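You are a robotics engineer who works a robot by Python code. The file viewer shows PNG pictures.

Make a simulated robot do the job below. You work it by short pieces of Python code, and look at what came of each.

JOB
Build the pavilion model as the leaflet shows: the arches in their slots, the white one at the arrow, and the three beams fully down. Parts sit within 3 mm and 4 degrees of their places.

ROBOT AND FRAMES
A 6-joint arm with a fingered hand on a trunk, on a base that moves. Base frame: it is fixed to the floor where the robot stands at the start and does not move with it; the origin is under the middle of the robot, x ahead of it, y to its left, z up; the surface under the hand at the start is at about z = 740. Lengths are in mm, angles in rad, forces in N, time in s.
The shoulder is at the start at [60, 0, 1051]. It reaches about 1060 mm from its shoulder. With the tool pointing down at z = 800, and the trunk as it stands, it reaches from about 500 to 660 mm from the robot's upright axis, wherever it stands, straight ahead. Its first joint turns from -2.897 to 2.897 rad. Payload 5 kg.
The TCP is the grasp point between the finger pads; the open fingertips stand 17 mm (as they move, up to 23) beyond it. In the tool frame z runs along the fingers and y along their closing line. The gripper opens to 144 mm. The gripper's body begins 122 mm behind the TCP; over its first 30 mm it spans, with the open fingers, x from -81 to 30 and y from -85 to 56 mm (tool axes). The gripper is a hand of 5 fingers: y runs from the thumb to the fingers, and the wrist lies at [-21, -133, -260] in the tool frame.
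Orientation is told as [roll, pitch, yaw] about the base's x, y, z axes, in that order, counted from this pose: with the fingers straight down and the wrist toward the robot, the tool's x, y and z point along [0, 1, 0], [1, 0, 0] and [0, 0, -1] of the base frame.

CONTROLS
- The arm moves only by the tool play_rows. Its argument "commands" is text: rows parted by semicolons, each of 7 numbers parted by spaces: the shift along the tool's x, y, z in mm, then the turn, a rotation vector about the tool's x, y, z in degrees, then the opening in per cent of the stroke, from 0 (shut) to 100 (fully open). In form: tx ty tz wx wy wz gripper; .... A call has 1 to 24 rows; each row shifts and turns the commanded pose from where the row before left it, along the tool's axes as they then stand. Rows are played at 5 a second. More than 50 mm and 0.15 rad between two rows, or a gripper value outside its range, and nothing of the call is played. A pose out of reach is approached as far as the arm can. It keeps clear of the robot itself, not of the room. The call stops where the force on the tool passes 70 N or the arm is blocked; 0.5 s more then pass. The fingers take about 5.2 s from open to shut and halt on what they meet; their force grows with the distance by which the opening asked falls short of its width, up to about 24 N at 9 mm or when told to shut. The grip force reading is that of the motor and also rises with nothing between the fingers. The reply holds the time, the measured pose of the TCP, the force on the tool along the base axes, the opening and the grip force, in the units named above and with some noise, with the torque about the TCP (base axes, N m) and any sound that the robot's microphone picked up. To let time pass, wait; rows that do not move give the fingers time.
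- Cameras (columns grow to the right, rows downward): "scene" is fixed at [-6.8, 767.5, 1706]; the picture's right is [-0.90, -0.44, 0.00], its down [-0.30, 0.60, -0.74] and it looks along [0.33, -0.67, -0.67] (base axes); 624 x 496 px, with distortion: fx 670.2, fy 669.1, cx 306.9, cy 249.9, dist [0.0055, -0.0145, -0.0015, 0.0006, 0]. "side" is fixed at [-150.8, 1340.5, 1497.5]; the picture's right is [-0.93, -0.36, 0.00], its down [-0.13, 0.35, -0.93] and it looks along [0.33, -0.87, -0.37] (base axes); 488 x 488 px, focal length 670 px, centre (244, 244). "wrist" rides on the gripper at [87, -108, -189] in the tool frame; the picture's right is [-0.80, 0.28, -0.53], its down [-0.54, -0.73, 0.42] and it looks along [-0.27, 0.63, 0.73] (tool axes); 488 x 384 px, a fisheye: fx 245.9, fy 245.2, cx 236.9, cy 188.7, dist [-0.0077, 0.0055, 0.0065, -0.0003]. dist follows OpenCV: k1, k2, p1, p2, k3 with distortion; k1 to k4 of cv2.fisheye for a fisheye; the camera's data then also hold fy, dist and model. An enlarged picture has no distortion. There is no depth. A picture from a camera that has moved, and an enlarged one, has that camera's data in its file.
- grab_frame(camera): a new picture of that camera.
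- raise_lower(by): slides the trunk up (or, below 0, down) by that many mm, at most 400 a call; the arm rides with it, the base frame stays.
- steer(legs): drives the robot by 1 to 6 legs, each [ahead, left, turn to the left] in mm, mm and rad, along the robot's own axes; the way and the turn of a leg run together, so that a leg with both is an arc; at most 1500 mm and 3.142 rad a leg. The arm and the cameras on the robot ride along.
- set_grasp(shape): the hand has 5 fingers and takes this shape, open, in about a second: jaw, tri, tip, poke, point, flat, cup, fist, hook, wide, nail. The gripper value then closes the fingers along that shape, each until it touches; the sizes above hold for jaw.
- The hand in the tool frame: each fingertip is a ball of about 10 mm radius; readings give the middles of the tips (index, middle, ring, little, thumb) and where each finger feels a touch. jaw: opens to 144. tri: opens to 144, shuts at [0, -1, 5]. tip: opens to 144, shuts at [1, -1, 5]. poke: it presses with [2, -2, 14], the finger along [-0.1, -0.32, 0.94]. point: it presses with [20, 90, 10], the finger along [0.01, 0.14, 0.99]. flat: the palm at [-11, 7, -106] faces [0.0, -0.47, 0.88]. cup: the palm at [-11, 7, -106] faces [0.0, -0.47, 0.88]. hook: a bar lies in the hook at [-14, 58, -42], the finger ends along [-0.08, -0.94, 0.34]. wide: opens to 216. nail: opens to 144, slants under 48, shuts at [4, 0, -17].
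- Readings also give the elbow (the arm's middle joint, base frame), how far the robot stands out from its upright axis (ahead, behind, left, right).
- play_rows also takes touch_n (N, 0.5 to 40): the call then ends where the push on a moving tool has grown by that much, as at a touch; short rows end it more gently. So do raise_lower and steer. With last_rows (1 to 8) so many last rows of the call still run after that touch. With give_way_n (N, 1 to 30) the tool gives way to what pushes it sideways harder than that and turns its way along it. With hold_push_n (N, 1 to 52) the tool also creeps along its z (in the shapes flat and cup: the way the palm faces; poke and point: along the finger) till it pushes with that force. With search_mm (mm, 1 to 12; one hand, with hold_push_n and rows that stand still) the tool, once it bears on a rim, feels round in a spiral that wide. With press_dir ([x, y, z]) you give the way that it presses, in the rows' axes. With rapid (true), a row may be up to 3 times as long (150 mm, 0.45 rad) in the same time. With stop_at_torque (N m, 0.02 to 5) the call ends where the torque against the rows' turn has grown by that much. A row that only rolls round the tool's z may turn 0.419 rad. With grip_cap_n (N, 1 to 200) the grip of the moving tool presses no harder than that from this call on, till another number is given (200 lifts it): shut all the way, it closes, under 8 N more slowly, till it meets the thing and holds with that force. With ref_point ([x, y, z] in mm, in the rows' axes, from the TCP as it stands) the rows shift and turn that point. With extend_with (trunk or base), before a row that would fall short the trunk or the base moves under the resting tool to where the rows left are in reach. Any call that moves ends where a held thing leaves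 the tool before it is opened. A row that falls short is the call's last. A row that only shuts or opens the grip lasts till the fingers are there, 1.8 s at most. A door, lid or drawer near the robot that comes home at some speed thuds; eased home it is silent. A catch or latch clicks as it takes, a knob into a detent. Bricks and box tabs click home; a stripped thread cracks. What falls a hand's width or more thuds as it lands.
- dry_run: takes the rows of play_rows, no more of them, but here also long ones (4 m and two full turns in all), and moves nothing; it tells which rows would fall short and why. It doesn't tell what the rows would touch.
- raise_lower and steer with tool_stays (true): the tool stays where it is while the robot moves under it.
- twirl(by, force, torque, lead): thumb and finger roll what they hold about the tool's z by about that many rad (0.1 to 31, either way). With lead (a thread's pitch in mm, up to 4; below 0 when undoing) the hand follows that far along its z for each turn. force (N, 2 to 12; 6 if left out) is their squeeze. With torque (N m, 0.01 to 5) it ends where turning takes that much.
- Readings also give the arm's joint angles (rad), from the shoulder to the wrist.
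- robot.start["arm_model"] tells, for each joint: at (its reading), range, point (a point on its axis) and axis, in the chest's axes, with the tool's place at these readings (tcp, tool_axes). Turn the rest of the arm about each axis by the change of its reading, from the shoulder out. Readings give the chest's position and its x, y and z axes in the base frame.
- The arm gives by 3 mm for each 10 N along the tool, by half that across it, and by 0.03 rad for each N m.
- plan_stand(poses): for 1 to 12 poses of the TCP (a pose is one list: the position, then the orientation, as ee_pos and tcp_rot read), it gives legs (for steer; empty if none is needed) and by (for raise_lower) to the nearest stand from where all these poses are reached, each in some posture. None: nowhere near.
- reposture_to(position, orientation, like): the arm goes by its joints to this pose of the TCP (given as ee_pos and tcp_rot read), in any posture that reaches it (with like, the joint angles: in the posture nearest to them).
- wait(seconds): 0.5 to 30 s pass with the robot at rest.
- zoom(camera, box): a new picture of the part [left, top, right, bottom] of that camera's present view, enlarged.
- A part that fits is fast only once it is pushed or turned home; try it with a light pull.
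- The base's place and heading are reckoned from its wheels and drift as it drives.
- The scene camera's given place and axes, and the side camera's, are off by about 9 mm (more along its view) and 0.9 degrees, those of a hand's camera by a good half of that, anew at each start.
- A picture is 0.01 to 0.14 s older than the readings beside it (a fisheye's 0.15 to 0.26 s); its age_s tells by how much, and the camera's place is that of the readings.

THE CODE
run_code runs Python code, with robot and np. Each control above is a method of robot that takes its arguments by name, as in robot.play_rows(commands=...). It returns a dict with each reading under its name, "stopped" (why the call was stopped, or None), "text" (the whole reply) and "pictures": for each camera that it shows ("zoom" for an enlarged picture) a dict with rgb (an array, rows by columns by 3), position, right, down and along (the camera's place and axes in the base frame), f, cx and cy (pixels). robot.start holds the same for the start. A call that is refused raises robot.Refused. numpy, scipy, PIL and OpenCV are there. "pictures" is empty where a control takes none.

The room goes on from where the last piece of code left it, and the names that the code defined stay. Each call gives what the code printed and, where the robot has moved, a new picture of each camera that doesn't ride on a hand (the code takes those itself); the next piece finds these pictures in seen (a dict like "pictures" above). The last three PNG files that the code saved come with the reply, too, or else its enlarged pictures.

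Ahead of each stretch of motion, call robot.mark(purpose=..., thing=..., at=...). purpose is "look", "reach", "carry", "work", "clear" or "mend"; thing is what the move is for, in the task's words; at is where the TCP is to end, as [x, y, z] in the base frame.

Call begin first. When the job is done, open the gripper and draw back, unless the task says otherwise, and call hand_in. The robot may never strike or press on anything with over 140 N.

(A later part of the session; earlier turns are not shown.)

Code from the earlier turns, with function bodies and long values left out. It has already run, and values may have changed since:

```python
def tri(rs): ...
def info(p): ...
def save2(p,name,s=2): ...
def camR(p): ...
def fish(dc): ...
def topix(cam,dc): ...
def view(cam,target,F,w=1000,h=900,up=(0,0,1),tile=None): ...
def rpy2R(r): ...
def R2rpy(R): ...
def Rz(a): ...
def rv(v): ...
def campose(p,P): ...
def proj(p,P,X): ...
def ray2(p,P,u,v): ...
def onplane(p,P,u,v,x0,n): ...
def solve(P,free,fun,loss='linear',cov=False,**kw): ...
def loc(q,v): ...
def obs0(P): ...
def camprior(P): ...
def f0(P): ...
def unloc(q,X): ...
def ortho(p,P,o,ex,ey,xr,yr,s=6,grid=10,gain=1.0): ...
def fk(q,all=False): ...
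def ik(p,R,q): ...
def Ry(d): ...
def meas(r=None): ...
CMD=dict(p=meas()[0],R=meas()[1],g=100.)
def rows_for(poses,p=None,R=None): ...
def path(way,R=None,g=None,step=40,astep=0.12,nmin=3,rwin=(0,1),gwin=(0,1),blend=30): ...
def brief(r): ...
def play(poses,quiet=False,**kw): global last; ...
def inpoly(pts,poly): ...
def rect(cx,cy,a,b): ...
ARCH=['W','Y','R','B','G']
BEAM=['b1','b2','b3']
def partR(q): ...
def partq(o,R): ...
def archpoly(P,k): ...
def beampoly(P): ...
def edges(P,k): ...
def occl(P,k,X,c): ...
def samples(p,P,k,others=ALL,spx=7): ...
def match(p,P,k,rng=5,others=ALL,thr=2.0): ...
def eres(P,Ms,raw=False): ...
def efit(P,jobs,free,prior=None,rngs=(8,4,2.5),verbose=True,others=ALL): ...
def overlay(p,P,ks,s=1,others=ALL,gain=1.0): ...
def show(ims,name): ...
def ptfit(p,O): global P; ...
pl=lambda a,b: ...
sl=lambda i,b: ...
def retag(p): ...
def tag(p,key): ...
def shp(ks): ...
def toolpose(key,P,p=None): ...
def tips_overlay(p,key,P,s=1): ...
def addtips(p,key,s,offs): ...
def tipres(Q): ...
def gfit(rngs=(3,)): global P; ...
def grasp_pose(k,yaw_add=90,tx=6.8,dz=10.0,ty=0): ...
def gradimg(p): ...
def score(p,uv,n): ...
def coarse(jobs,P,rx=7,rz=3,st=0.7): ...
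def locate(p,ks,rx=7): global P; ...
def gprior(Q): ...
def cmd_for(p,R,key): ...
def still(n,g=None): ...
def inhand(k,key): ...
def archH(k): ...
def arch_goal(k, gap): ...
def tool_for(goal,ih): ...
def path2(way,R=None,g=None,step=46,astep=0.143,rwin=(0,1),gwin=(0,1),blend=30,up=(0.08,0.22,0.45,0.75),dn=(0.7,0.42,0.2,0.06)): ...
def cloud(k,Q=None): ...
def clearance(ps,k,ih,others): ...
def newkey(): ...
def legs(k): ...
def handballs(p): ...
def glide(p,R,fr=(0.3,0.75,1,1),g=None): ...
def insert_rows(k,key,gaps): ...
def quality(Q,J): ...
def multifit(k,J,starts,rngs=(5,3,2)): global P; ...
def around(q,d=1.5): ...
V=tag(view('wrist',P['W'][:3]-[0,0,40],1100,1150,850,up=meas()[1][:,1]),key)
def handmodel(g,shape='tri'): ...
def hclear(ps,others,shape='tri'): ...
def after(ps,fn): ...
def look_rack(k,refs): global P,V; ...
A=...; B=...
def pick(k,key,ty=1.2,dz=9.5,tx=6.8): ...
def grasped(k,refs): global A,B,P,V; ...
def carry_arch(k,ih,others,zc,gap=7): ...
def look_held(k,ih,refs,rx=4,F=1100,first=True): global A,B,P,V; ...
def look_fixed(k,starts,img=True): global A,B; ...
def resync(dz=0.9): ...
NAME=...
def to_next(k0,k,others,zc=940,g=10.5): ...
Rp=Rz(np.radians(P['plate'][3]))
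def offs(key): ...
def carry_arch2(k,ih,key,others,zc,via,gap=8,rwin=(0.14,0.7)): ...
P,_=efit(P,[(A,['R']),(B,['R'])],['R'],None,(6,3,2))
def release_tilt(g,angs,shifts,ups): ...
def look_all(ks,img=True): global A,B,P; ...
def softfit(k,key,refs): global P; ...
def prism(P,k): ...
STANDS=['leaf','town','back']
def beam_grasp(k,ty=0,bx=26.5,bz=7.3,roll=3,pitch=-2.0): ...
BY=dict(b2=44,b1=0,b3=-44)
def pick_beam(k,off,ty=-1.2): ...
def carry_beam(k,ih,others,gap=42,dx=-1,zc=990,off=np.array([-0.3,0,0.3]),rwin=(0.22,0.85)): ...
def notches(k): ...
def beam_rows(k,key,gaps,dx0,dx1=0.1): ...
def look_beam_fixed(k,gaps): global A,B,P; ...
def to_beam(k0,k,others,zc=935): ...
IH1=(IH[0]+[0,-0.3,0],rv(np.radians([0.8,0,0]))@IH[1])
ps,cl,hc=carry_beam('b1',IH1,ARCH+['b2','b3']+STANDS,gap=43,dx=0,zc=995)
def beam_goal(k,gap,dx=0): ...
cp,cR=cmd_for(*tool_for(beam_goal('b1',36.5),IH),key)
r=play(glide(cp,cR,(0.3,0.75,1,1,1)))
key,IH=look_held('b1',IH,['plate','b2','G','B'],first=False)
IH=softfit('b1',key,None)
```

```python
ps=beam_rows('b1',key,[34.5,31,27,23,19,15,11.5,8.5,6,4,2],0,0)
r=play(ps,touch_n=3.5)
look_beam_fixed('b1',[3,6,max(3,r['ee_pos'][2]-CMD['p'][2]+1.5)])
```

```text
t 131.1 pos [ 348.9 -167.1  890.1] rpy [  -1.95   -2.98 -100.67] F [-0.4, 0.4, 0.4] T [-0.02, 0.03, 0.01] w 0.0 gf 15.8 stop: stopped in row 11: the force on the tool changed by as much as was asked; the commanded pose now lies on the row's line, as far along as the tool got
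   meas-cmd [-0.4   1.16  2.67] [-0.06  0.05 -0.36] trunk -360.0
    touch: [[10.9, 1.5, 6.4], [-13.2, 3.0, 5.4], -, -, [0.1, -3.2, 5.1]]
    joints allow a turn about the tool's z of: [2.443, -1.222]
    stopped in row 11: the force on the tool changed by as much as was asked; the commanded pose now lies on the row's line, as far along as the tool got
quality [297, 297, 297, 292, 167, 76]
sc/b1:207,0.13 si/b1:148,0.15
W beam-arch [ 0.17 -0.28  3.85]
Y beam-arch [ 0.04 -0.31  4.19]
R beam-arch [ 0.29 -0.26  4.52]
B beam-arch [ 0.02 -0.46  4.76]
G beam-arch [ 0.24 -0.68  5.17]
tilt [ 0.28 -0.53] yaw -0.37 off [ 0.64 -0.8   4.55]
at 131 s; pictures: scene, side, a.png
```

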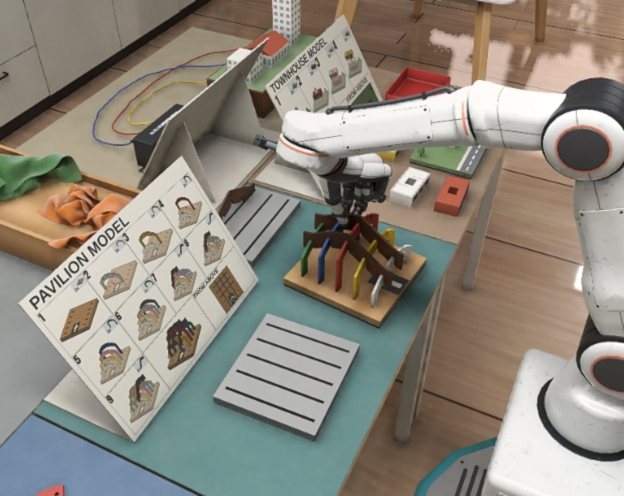

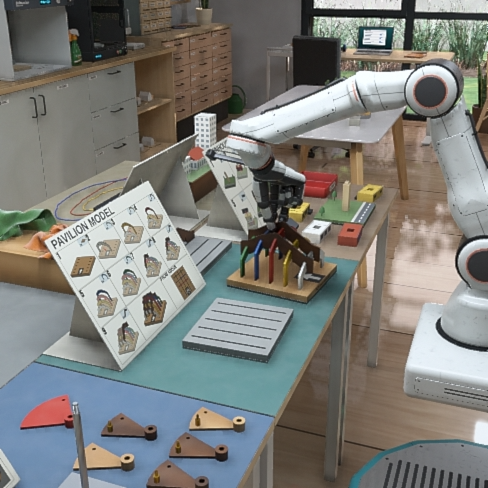

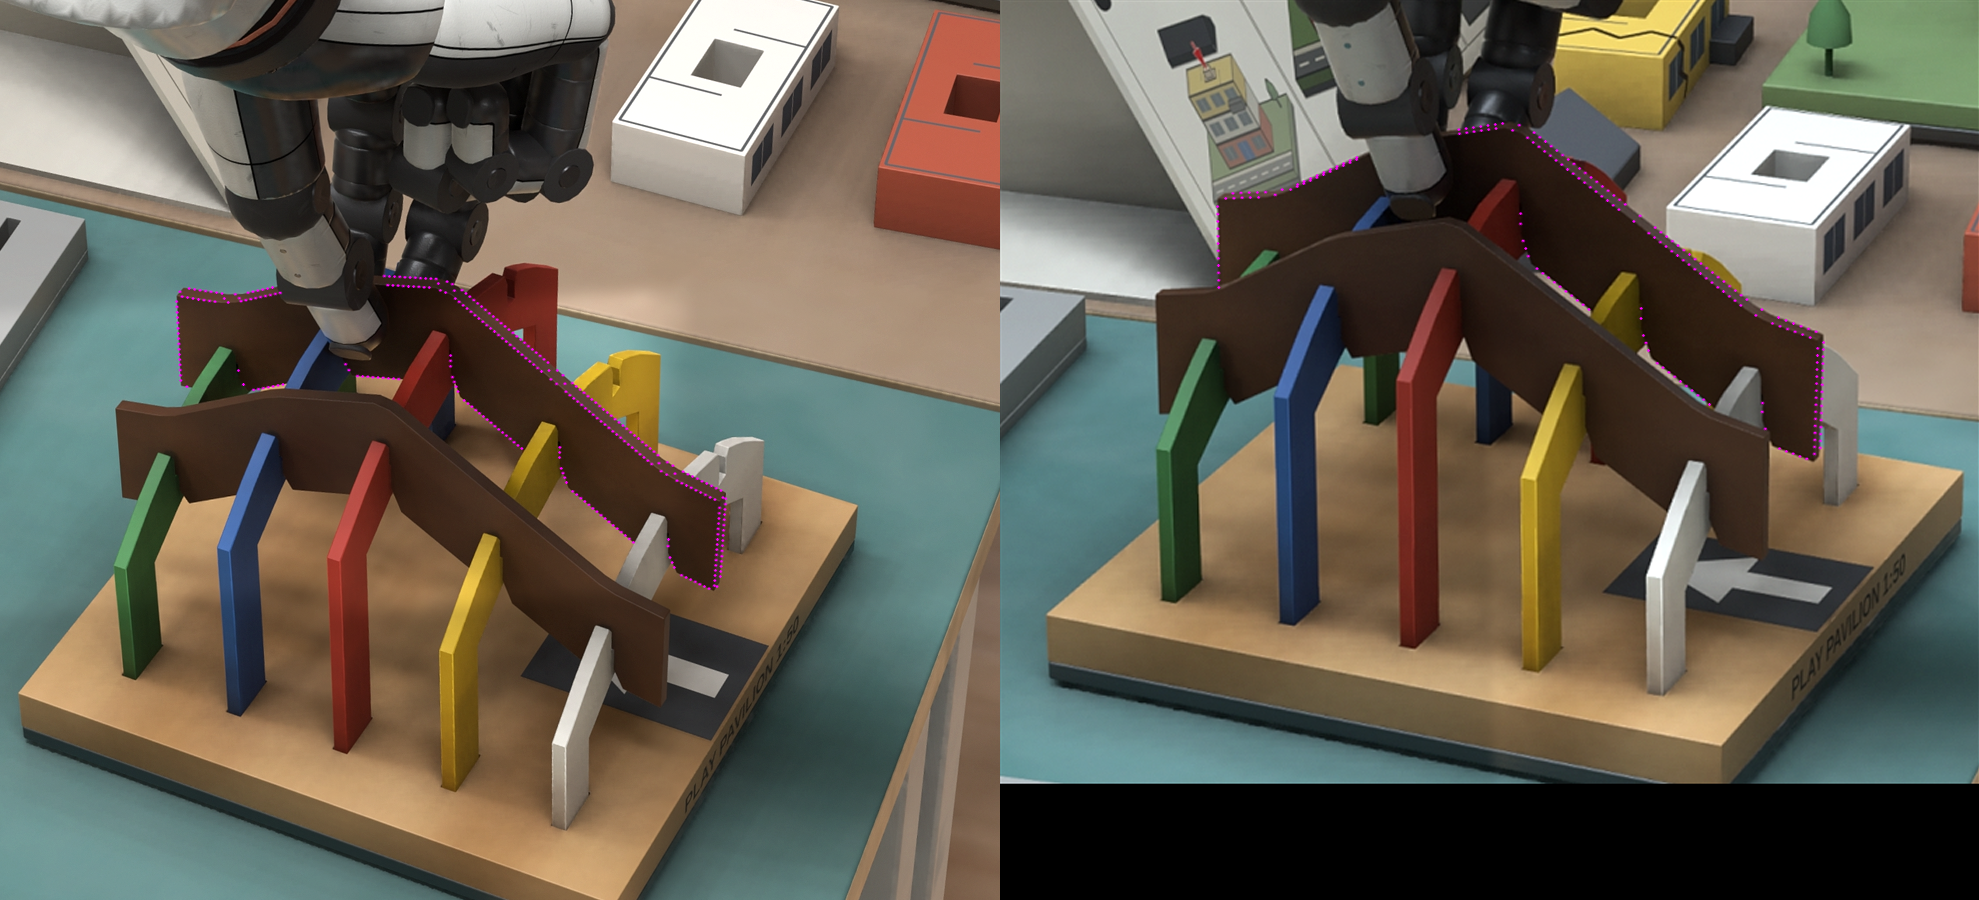

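```python
resync(0.3)
c=CMD['p']-Rp[:,0]*0.5+Rp[:,1]*0.4
robot.mark(purpose='clear',thing='middle beam',at=list(map(float,c+[0,0,30])))
r=play([(c+[0,0,z],CMD['R'],9) for z in (0.3,0.6,0.9,1.2,1.8)]); print(r['fingertips'])
look_beam_fixed('b1',[0,2,4])
```

```text
t 133.8 pos [ 347.5 -167.5  890.5] rpy [  -1.95   -2.98 -100.67] F [0.0, 0.0, 0.5] T [0.0, 0.02, -0.03] w 11.8 gf 0.0 stop: None
   meas-cmd [-1.35  0.31 -1.1 ] [-0.06  0.05 -0.36] trunk -360.0
    joints allow a turn about the tool's z of: [2.443, -1.222]
[[12.5, 16.1, 6.6], [-11.6, 17.7, 4.8], [-35.3, -10.0, -78.6], [-50.9, -12.0, -87.8], [-0.1, -18.4, 4.8]]
quality [278, 278, 278, 278, 172, 129]
sc/b1:200,0.15 si/b1:136,0.18
W beam-arch [-0.14 -0.12  0.49]
Y beam-arch [-0.12 -0.13  0.47]
R beam-arch [ 0.03 -0.16  0.33]
B beam-arch [ 0.2  -0.28  0.09]
G beam-arch [ 0.06 -0.48  0.12]
tilt [0.44 0.06] yaw -0.34 off [ 0.04 -0.72  0.36]
at 134 s; pictures: scene, side, a.png
```

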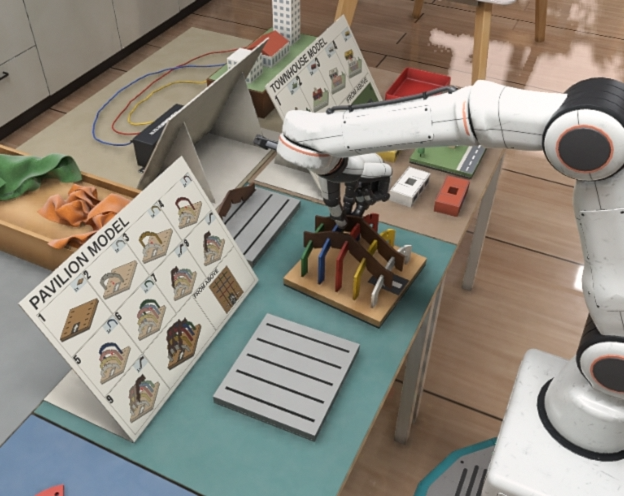

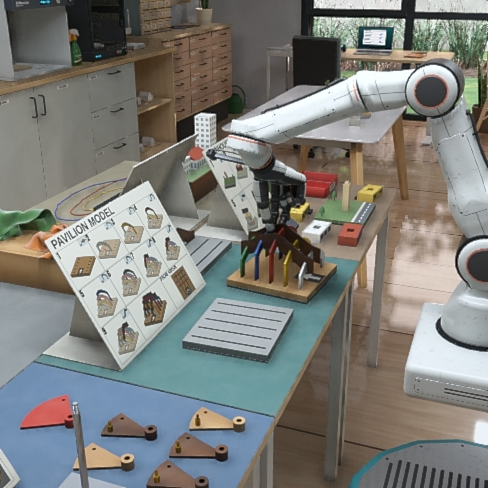

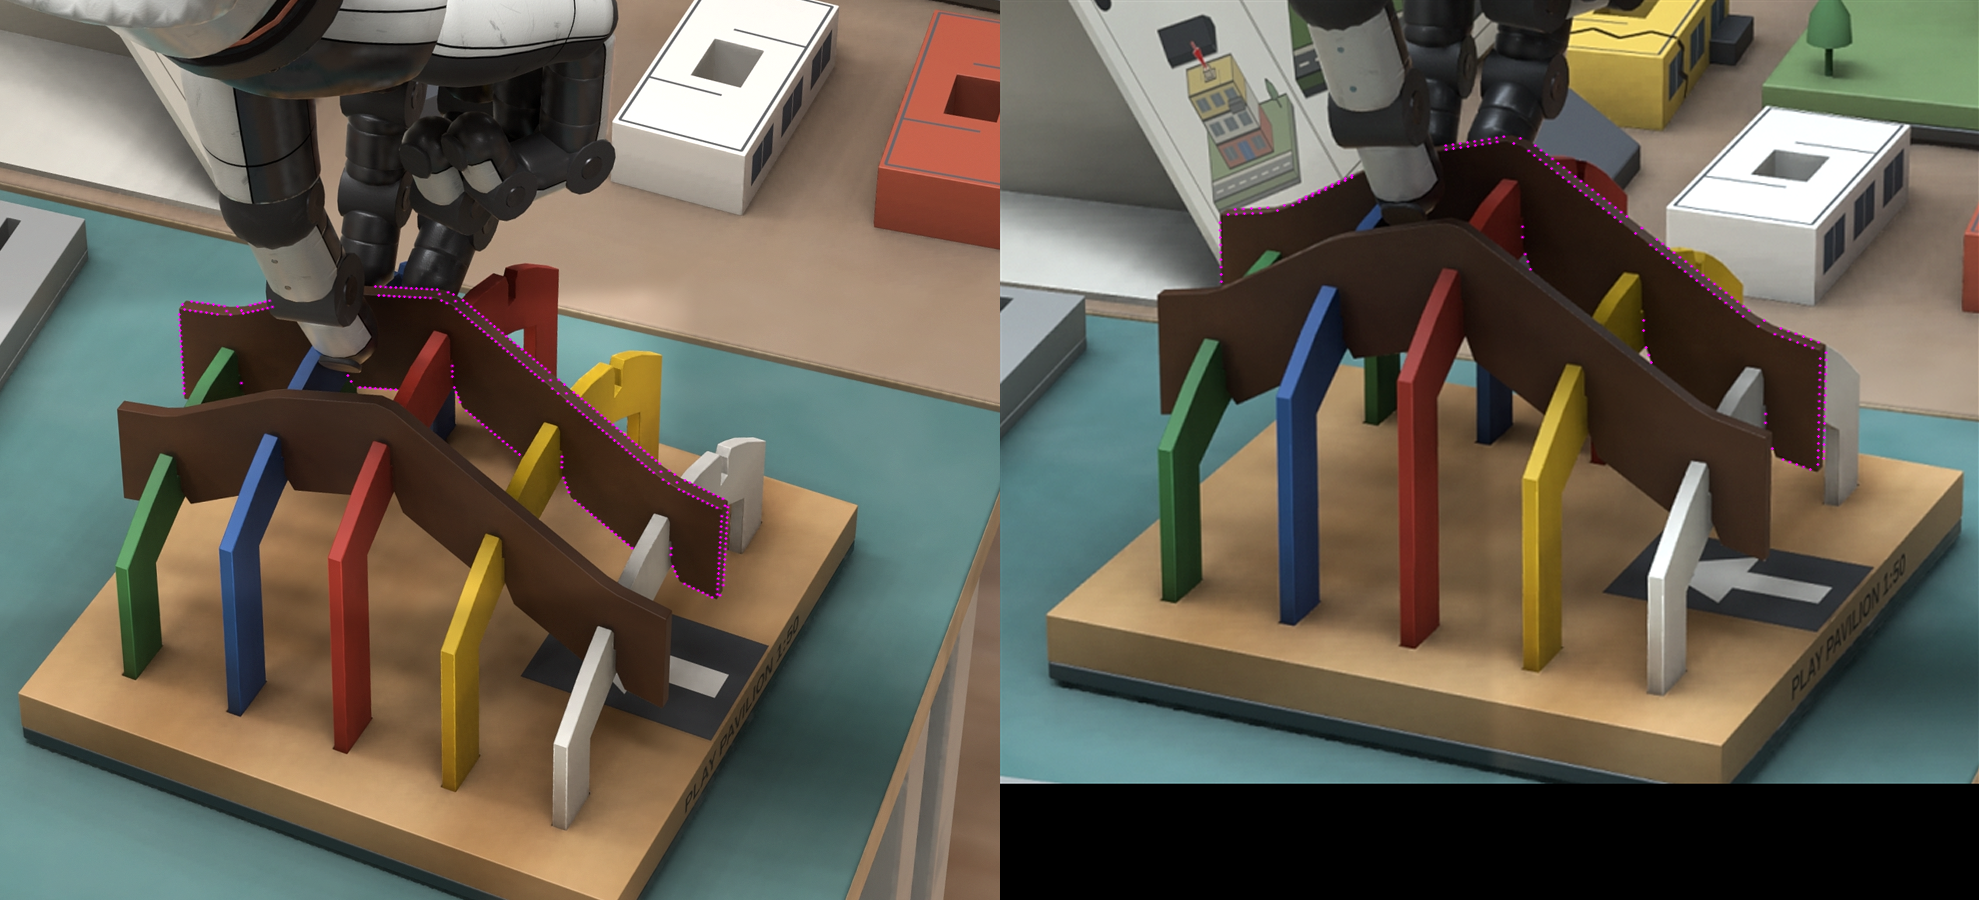

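```python
r=to_beam('b1','b3',ARCH+['b2','b3']+STANDS,zc=942)
key=look_rack('b3',['brack','b3'])
assert np.abs(offs(key)[:2]).max()<2.5
r=pick_beam('b3',np.array([0.5,0.5,-0.6]),ty=0.2)
key,IH=grasped('b3',['brack'])
IH1=(IH[0]+[0,0.4,0],rv(np.radians([1.2,0,-1.5]))@IH[1])
k='b3'; others=ARCH+['b2','b1']+STANDS
tp,tR=tool_for(beam_goal(k,46,0),IH1); c=CMD['p'].copy()
ps=path2([[c[0],c[1],890],[480,tp[1]+10,985],[tp[0],tp[1],1000],tp],tR,rwin=(0.22,0.85),blend=[(35,50),(60,60),(45,50)]); ps+=ps[-1:]*2
cl=clearance(ps,k,IH1,others); hc=hclear(ps,others); print(len(ps),cl,hc,clearance(ps,k,IH,['brack'])); print(robot.dry_run(commands=rows_for(ps[:24]))['text'].split('\n')[0])
show(overlay(V,P,['b3'],gain=1.4),'b.png')
```

```text
21 [ 1.9  4.  13.3 32.  45.2 50.1 58.3 64.6 66.  69.7 77.1 87.4 96.1 85.  71.2 56.4 38.7 24.8 17.4 15.3 15.3] [ 2.7  2.8  7.3 22.1 33.9 41.2 49.6 55.4]
every row is in reach
t 138.1 pos [ 640.1 -175.3  851.4] rpy [-6.47 -2.29  0.74] F [-0.2, -0.8, 0.3] T [0.0, 0.04, 0.03] w 11.8 gf 0.1 stop: None
   meas-cmd [-0.39 -0.93 -0.15] [-0.02  0.16  0.15] trunk -360.0
    joints allow a turn about the tool's z of: [1.396, -0.698]
wrk32/brack:651,0.11 wrk32/b3:118,0.15
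k32 true-meas [ 1.79  0.32  3.69 -1.78 -0.01 -1.69]
wrk32/b3:116,0.14
part moved [ 0.02  0.07  0.   -0.01  0.06  0.  ] true-cmd [ 1.4  -0.6   3.54] [-0.12  0.16  0.05]
t 141.1 pos [ 638.5 -174.   816.7] rpy [-6.42 -2.41  0.69] F [0.1, -0.4, 0.8] T [0.03, -0.02, -0.05] w 0.0 gf 16.3 stop: None
   meas-cmd [-1.52  0.8  -1.45] [ 0.04 -0.01  0.11] trunk -360.0
    mean force: [0.45, 0.09, -0.17]
    touch: [[11.9, 1.7, 6.1], [-12.6, 1.6, 4.7], -, -, [0.0, -3.5, 4.2]]
    joints allow a turn about the tool's z of: [1.396, -0.698]
wrk33/brack:685,0.09
k33 true-meas [ 2.14 -1.15 -0.98 -0.72 -0.6  -2.74]
wrk33/b3:116,0.08
part moved [-0.05 -0.99  0.25  0.16 -0.18  0.38] in hand [-26.76  -1.12  11.6 ]
23 [104 100  91  72  53  50  48  56  64  73  76  66  57  51  51  56  58  38  22  14  12  12  12] [ 65.3  61.9  52.6  52.3  62.2  84.4  95.6 108.7 118.7 118.8 115.9 114.7 112.1 104.8  99.3  94.3  77.8  50.   35.2  29.2  27.6  27.6  27.6] [  0   0   5  28  59  82  94 106 120 130 141 150 157 163 171 180 186 166 152 146 145 145 145]
every row is in reach
at 141 s; pictures: scene, side, b.png
```

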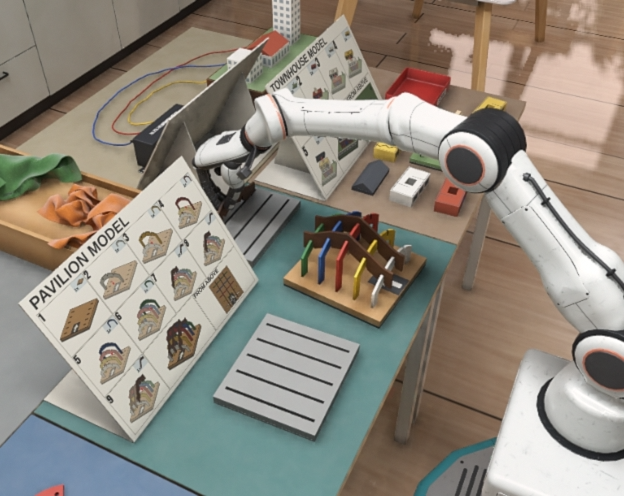

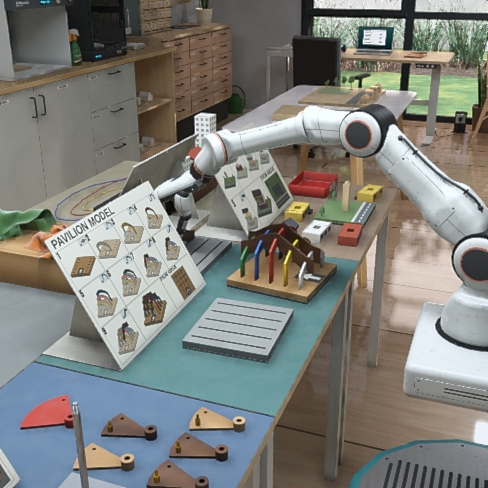

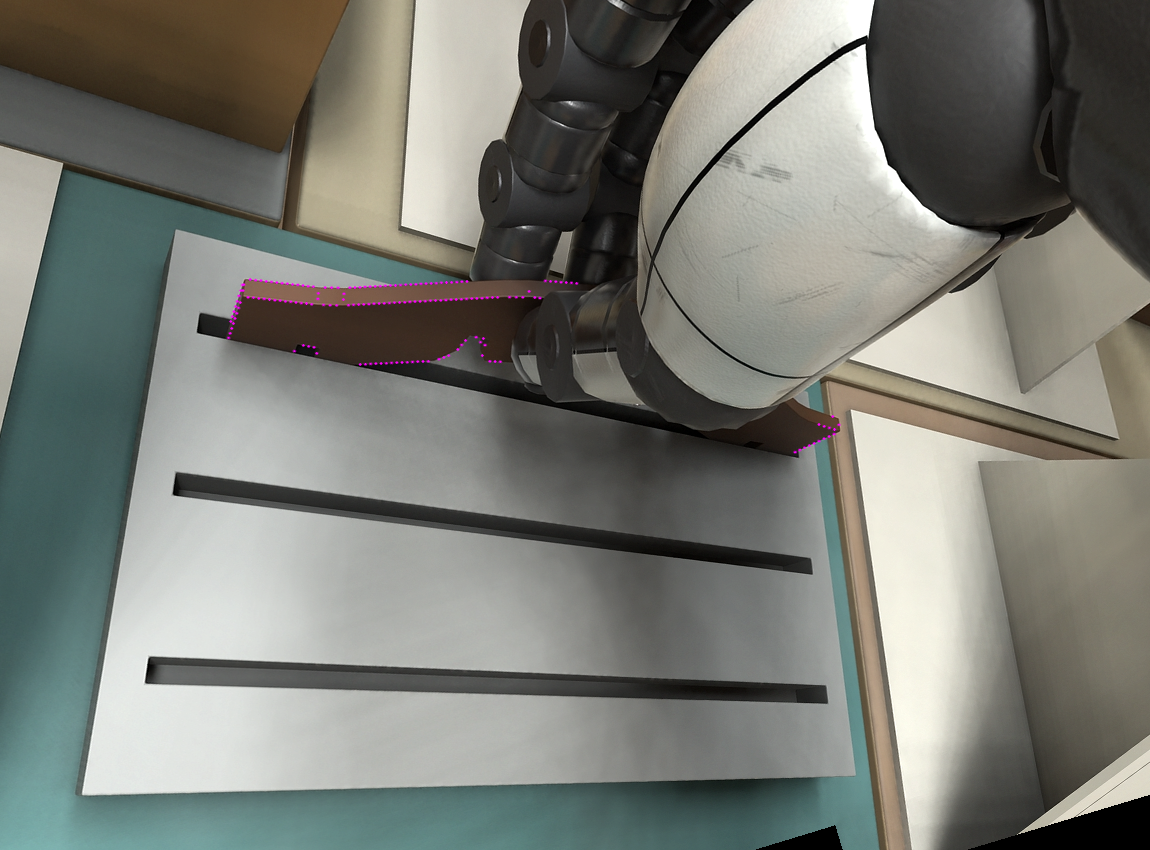

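```python
robot.mark(purpose='carry',thing='right beam',at=list(map(float,ps[-1][0]-[0,0,44])))
r=play(ps)
key,IH=look_held('b3',IH1,['plate','b1','b2','G','B']); IH=softfit('b3',key,None); notches('b3')
show([overlay(V,P,['b3'],gain=1.3),overlay(A,P,['b3'],gain=1.3)],'a.png')
```

```text
t 145.9 pos [ 341.4 -208.2  918.8] rpy [ -2.86  -3.38 -97.86] F [0.1, 0.3, -0.5] T [-0.02, -0.01, 0.0] w 0.0 gf 15.8 stop: None
   meas-cmd [-2.56  2.92 -1.13] [0.03 0.32 0.18] trunk -360.0
    mean force: [0.26, -0.12, -0.46]
    touch: [[12.4, 0.7, 4.6], [-13.3, 3.1, 5.4], -, -, [0.0, -2.4, 4.4]]
    joints allow a turn about the tool's z of: [1.222, -3.316]
wrk34/plate:84,0.19 wrk34/b1:267,0.46 wrk34/b2:255,0.45 wrk34/G:149,0.36 wrk34/B:175,0.30
k34 true-meas [ 1.7  -2.31  1.65 -3.84  0.94 -1.77]
quality [429, 429, 429, 429, 427, 427]
wrk34/b3:184,0.20 sc/b3:236,0.35 si/b3:194,0.26
in hand [-26.58   0.1   13.53] change [0.18 0.81 1.93] [ 0.44 -0.2  -0.23] true-cmd [-0.86  0.61  0.53] [-0.19  0.37  0.08]
wrk34/b3:182,0.21 scdAB/b3:251,0.19 sidAB/b3:204,0.17
[481, 480, 479, 479, 478] later shift [-0.12  0.3  -1.12] in hand [-26.67  -0.14  12.1 ]
W beam-arch [-1.34 -1.02 45.91]
Y beam-arch [-1.28 -0.22 45.77]
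R beam-arch [-1.06  0.54 45.58]
B beam-arch [-0.98  1.   45.08]
G beam-arch [-1.21  1.25 45.07]
tilt [0.05 0.24] yaw 0.58 off [-1.04 -0.02 45.55]
at 146 s; pictures: scene, side, a.png
```

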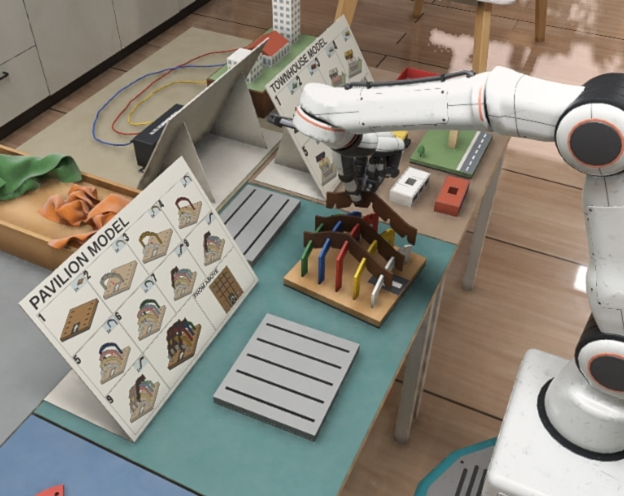

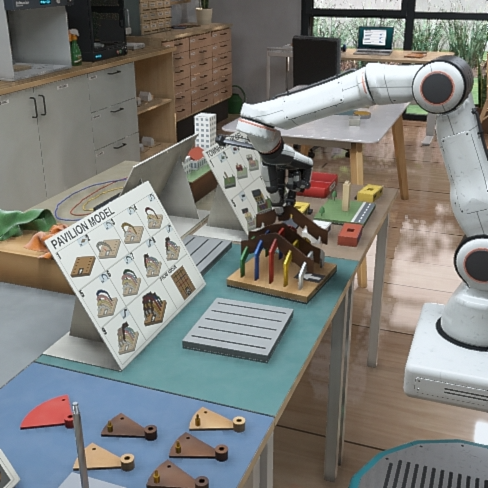

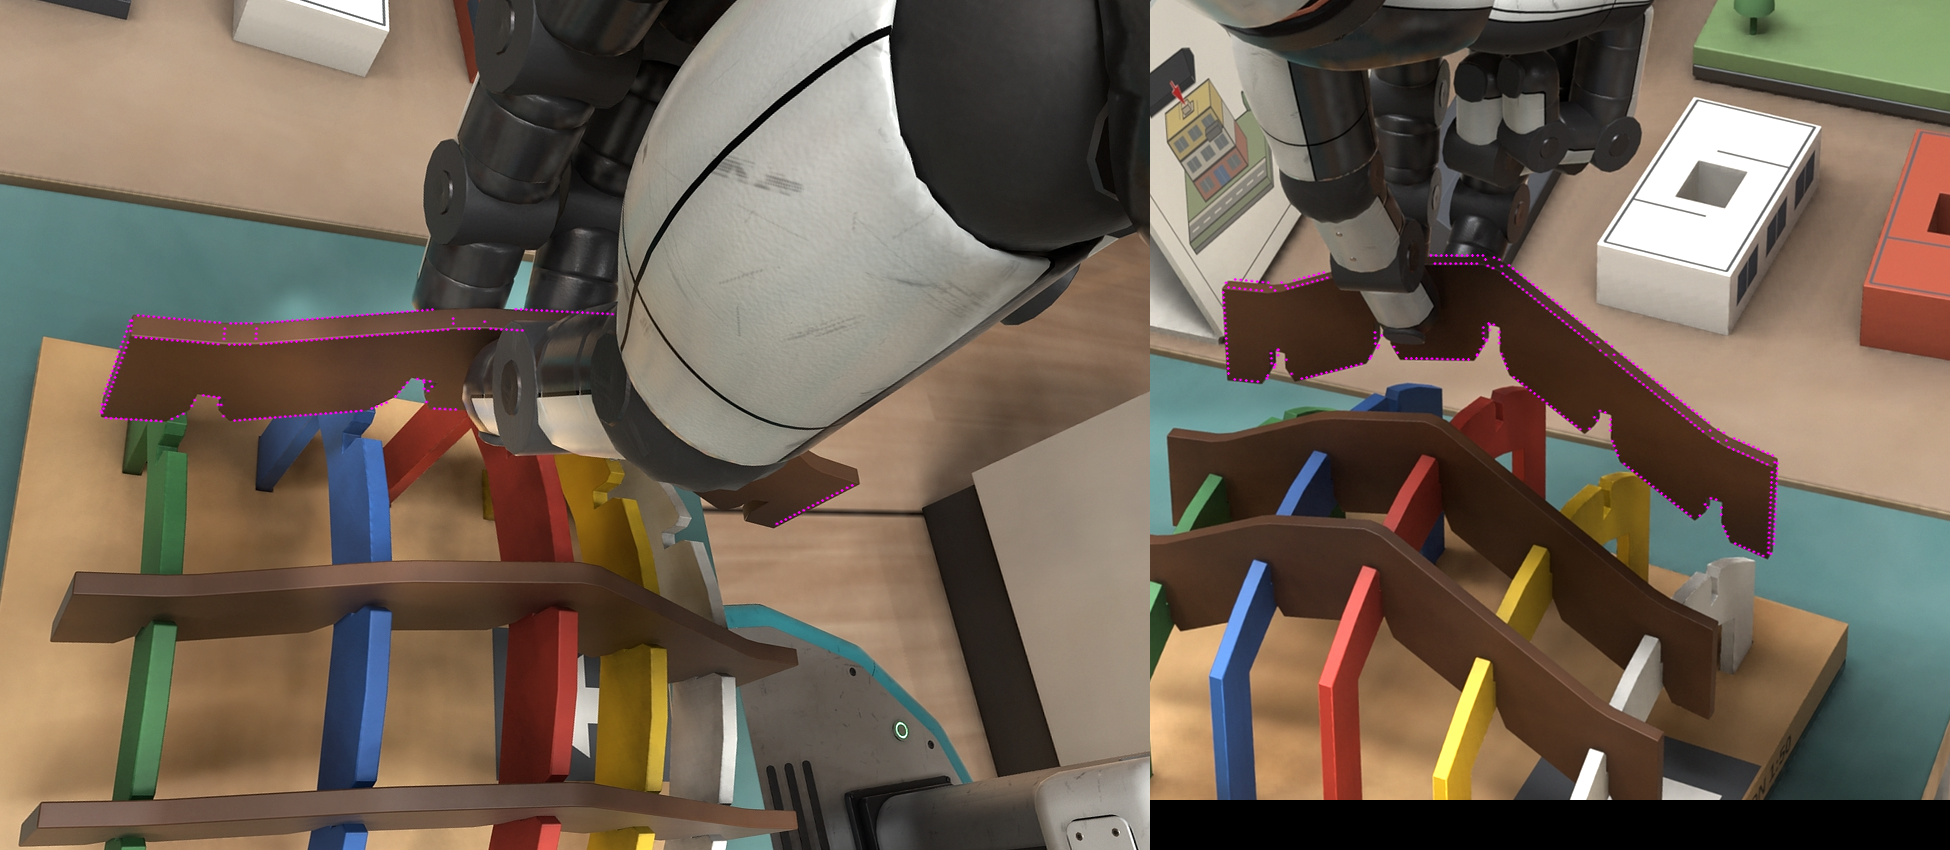

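```python
ps=beam_rows('b3',key,[42,37.5,33,28.5,24,20,16,12,8.5,5,2,0,-1.5,-2.5],-0.5,-0.5)
ps=[(p-Rp[:,1]*0.3,R,g) for p,R,g in ps]
r=play(ps,touch_n=4)
look_beam_fixed('b3',[0,2,max(3,r['ee_pos'][2]-CMD['p'][2]-2.5)])
```

```text
t 149.5 pos [ 343.3 -210.2  875.1] rpy [ -2.18  -3.67 -98.84] F [0.7, 0.0, -0.1] T [0.0, -0.02, -0.01] w 0.0 gf 16.4 stop: stopped in row 14: the force on the tool changed by as much as was asked; the commanded pose now lies on the row's line, as far along as the tool got
   meas-cmd [-1.07  1.61  3.1 ] [-0.28 -0.09  0.03] trunk -360.0
    touch: [[12.9, 2.5, 7.4], [-12.8, 2.6, 5.4], -, -, [0.1, -2.6, 4.9]]
    joints allow a turn about the tool's z of: [2.618, -1.222]
    stopped in row 14: the force on the tool changed by as much as was asked; the commanded pose now lies on the row's line, as far along as the tool got
quality [222, 147, 141, 108, 108, 89]
sc/b3:156,0.11 si/b3:101,0.13
W beam-arch [-0.04  0.17  0.32]
Y beam-arch [-0.12 -0.02  0.3 ]
R beam-arch [-0.19 -0.11  0.3 ]
B beam-arch [-0.28 -0.37  0.26]
G beam-arch [-0.07 -0.72  0.15]
tilt [-0.19  0.02] yaw -0.38 off [1.31 0.1  0.33]
at 149 s; pictures: scene, side, a.png
```

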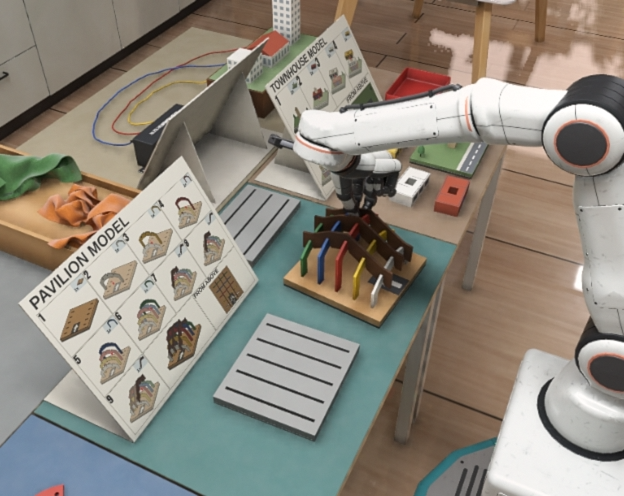

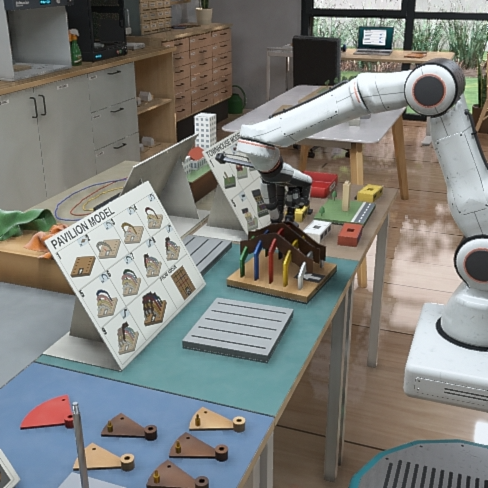

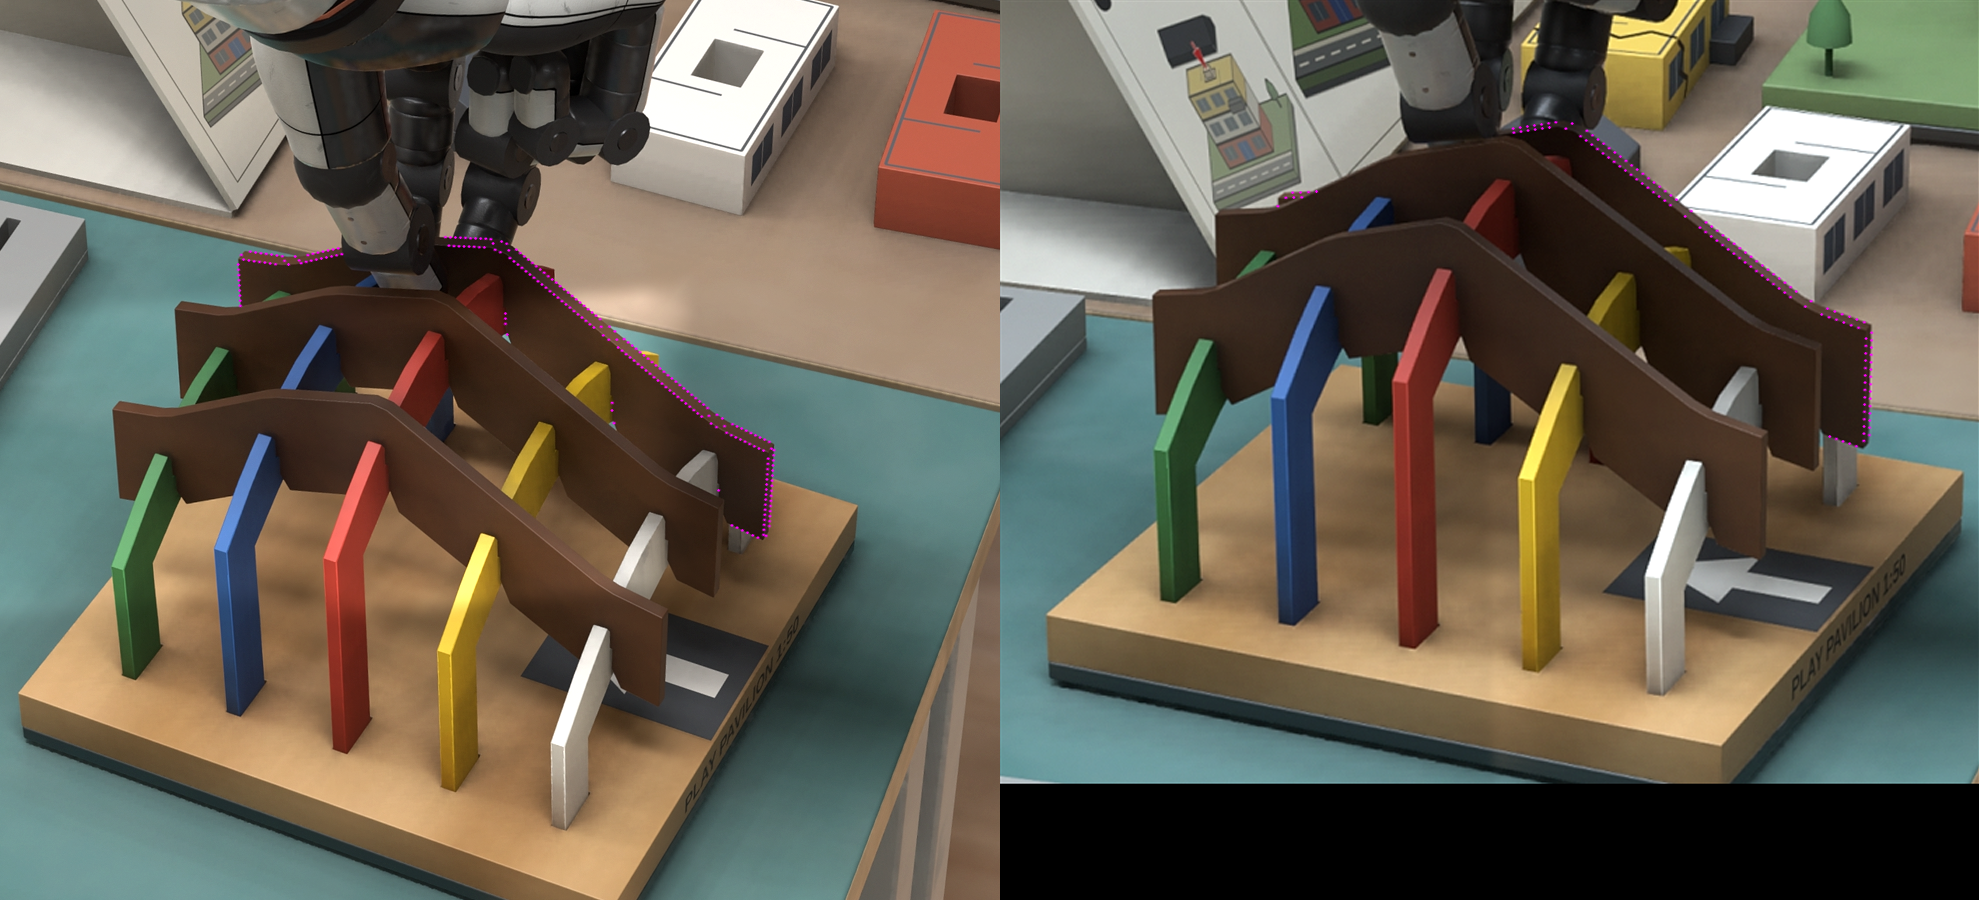

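```python
resync(0.0)
c=CMD['p']-Rp[:,0]*1.1
robot.mark(purpose='clear',thing='right beam',at=[330,-225,1030])
r=play([(c,CMD['R'],0)]+[(c+[0,0,z],CMD['R'],9) for z in (0.2,0.4,0.7,1.1,1.8)]); print(r['fingertips'])
look_beam_fixed('b3',[0,2])
```

```text
t 151.7 pos [ 342.  -210.   876.9] rpy [ -2.12  -3.61 -98.72] F [-0.5, -0.7, -0.3] T [0.01, 0.01, 0.03] w 11.5 gf 0.1 stop: None
   meas-cmd [-1.28  1.69  0.  ] [-0.24 -0.15  0.14] trunk -360.0
    joints allow a turn about the tool's z of: [2.618, -1.222]
[[12.7, 16.7, 5.3], [-12.2, 15.9, 4.8], [-35.7, -9.7, -78.9], [-52.7, -11.6, -87.9], [0.1, -18.2, 4.2]]
quality [232, 232, 230, 80]
sc/b3:163,0.12 si/b3:102,0.10
W beam-arch [-0.25  0.36  0.46]
Y beam-arch [-0.28  0.12  0.33]
R beam-arch [-0.24 -0.13  0.24]
B beam-arch [-0.42 -0.31  0.2 ]
G beam-arch [-0.26 -0.57  0.09]
tilt [-0.08  0.07] yaw -0.35 off [-0.12  0.09  0.28]
at 152 s; pictures: scene, side, a.png
```

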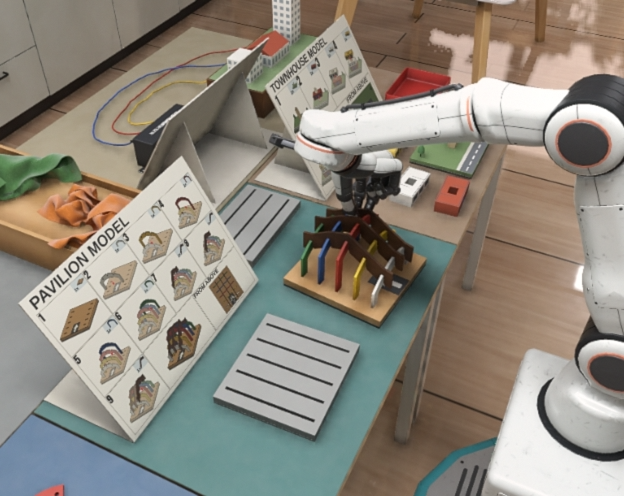

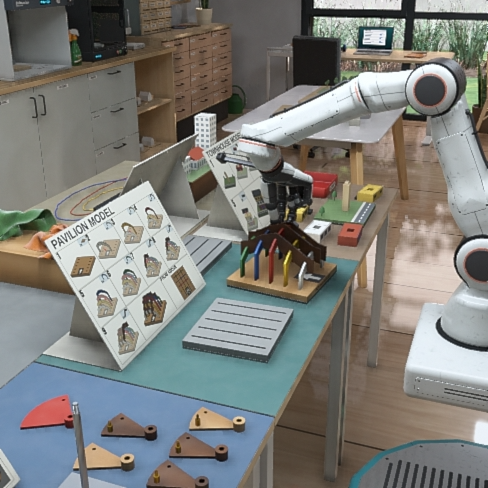

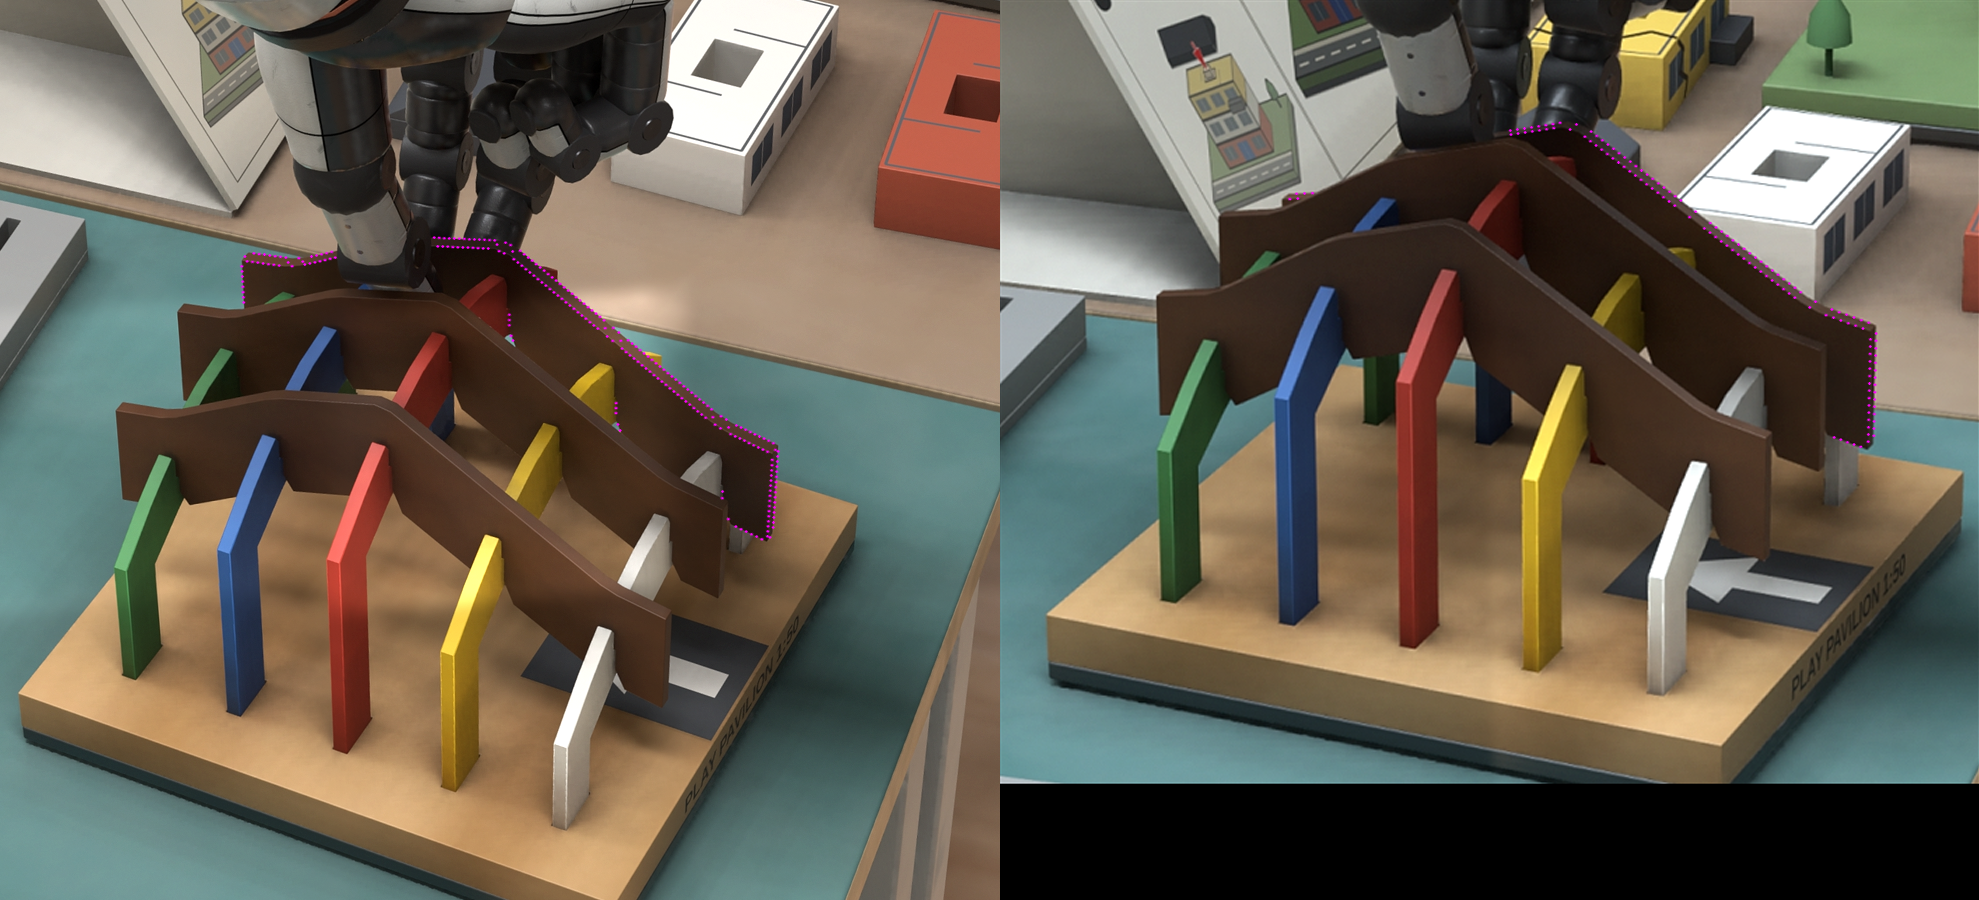

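```python
c=CMD['p'].copy()
ps=path2([[c[0],c[1],965],[270,-250,1040]],Ry(-90),step=16,rwin=(0.3,1),blend=[(40,40)],up=(0.2,0.5,0.8))
ps=[(p,R,100 if p[2]>930 else 9) for p,R,g in ps]
print(len(ps),hclear(ps,ARCH+BEAM+STANDS),robot.dry_run(commands=rows_for(ps))['text'].split('\n')[0])
robot.mark(purpose='clear',thing='pavilion model',at=[270,-250,1040])
r=play(ps)
if r['gripper_width']<135: last=robot.wait(seconds=2); brief(last)
cc=P['plate'][:3]+[0,0,70]; key=newkey()
A=tag(view('scene',cc,4000,1000,900),None); B=tag(view('side',cc,4000,700,560),None); V=tag(view('wrist',cc,1400,1000,1000,up=(1,0,0)),key)
Q,_=efit(P,[(A,['plate']),(B,['plate'])],['plate'],lambda Q:[(Q['plate'][2]-P['plate'][2])*100],(4,2)); print('plate moved',Q['plate']-P['plate']); P['plate']=Q['plate']
locate(V,['plate']+ARCH+BEAM,5)
ks=ARCH+BEAM; q_={k:P[k].copy() for k in ks}
P,sd=efit(P,[(A,ks),(B,ks),(V,ks+['plate'])],ks+[key],lambda Q:np.concatenate([(Q[k]-q_[k])/5 for k in ks]),(5,3,2),verbose=False)
for k in ks: print(k,'off',unloc(P['plate'],P[k][:3])-unloc(P['plate'],(arch_goal(k,-16.7) if k in ARCH else beam_goal(k,0))[0]),'yaw',round(P[k][3]-P['plate'][3],2),'tilt',P[k][4:])
show([overlay(V,P,ks,gain=1.2),A['rgb']],'a.png')
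```

```text
17 [ -0.1   1.1   2.1   9.4  21.9  31.5  45.3  55.   63.9  73.3  83.3  94.5 106.6 118.8 127.4 132.5 134.9] every row is in reach
t 155.5 pos [ 270.5 -251.1 1039.7] rpy [ -0.23  -0.17 -89.84] F [-0.2, -0.1, -0.8] T [0.02, -0.02, -0.02] w 137.7 gf 0.0 stop: None
   meas-cmd [ 0.5 -1.1 -0.3] [-0.17  0.23  0.16] trunk -360.0
    joints allow a turn about the tool's z of: [1.222, -2.967]
sc/plate:227,0.06 si/plate:184,0.09
plate moved [ 0.   -0.12  0.   -0.02]
wrk35/plate:411,0.23 wrk35/W:175,0.26 wrk35/Y:186,0.21 wrk35/R:199,0.26 wrk35/B:190,0.40 wrk35/G:179,0.25 wrk35/b1:141,1.06 wrk35/b2:253,0.39 wrk35/b3:246,0.48
k35 true-meas [ 0.6  -0.74 -0.52  2.21  1.65 -1.81]
W off [-0.16  0.43  0.05] yaw -89.99 tilt [ 0.02 -0.1 ]
Y off [-0.11  0.46  0.07] yaw -89.98 tilt [-0.08 -0.1 ]
R off [-0.13  0.52  0.16] yaw -90.01 tilt [ 0.01 -0.03]
B off [-0.04  0.47  0.02] yaw -89.99 tilt [-0.13  0.13]
G off [-0.1   0.32 -0.06] yaw -89.94 tilt [-0.09  0.05]
b1 off [-0.28  0.57  0.3 ] yaw 0.11 tilt [-0.37  0.07]
b2 off [-0.32  0.49  0.42] yaw -0.26 tilt [-0.23  0.01]
b3 off [-0.25  0.17  0.2 ] yaw -0.26 tilt [0.05 0.05]
at 158 s; pictures: scene, side, a.png
```

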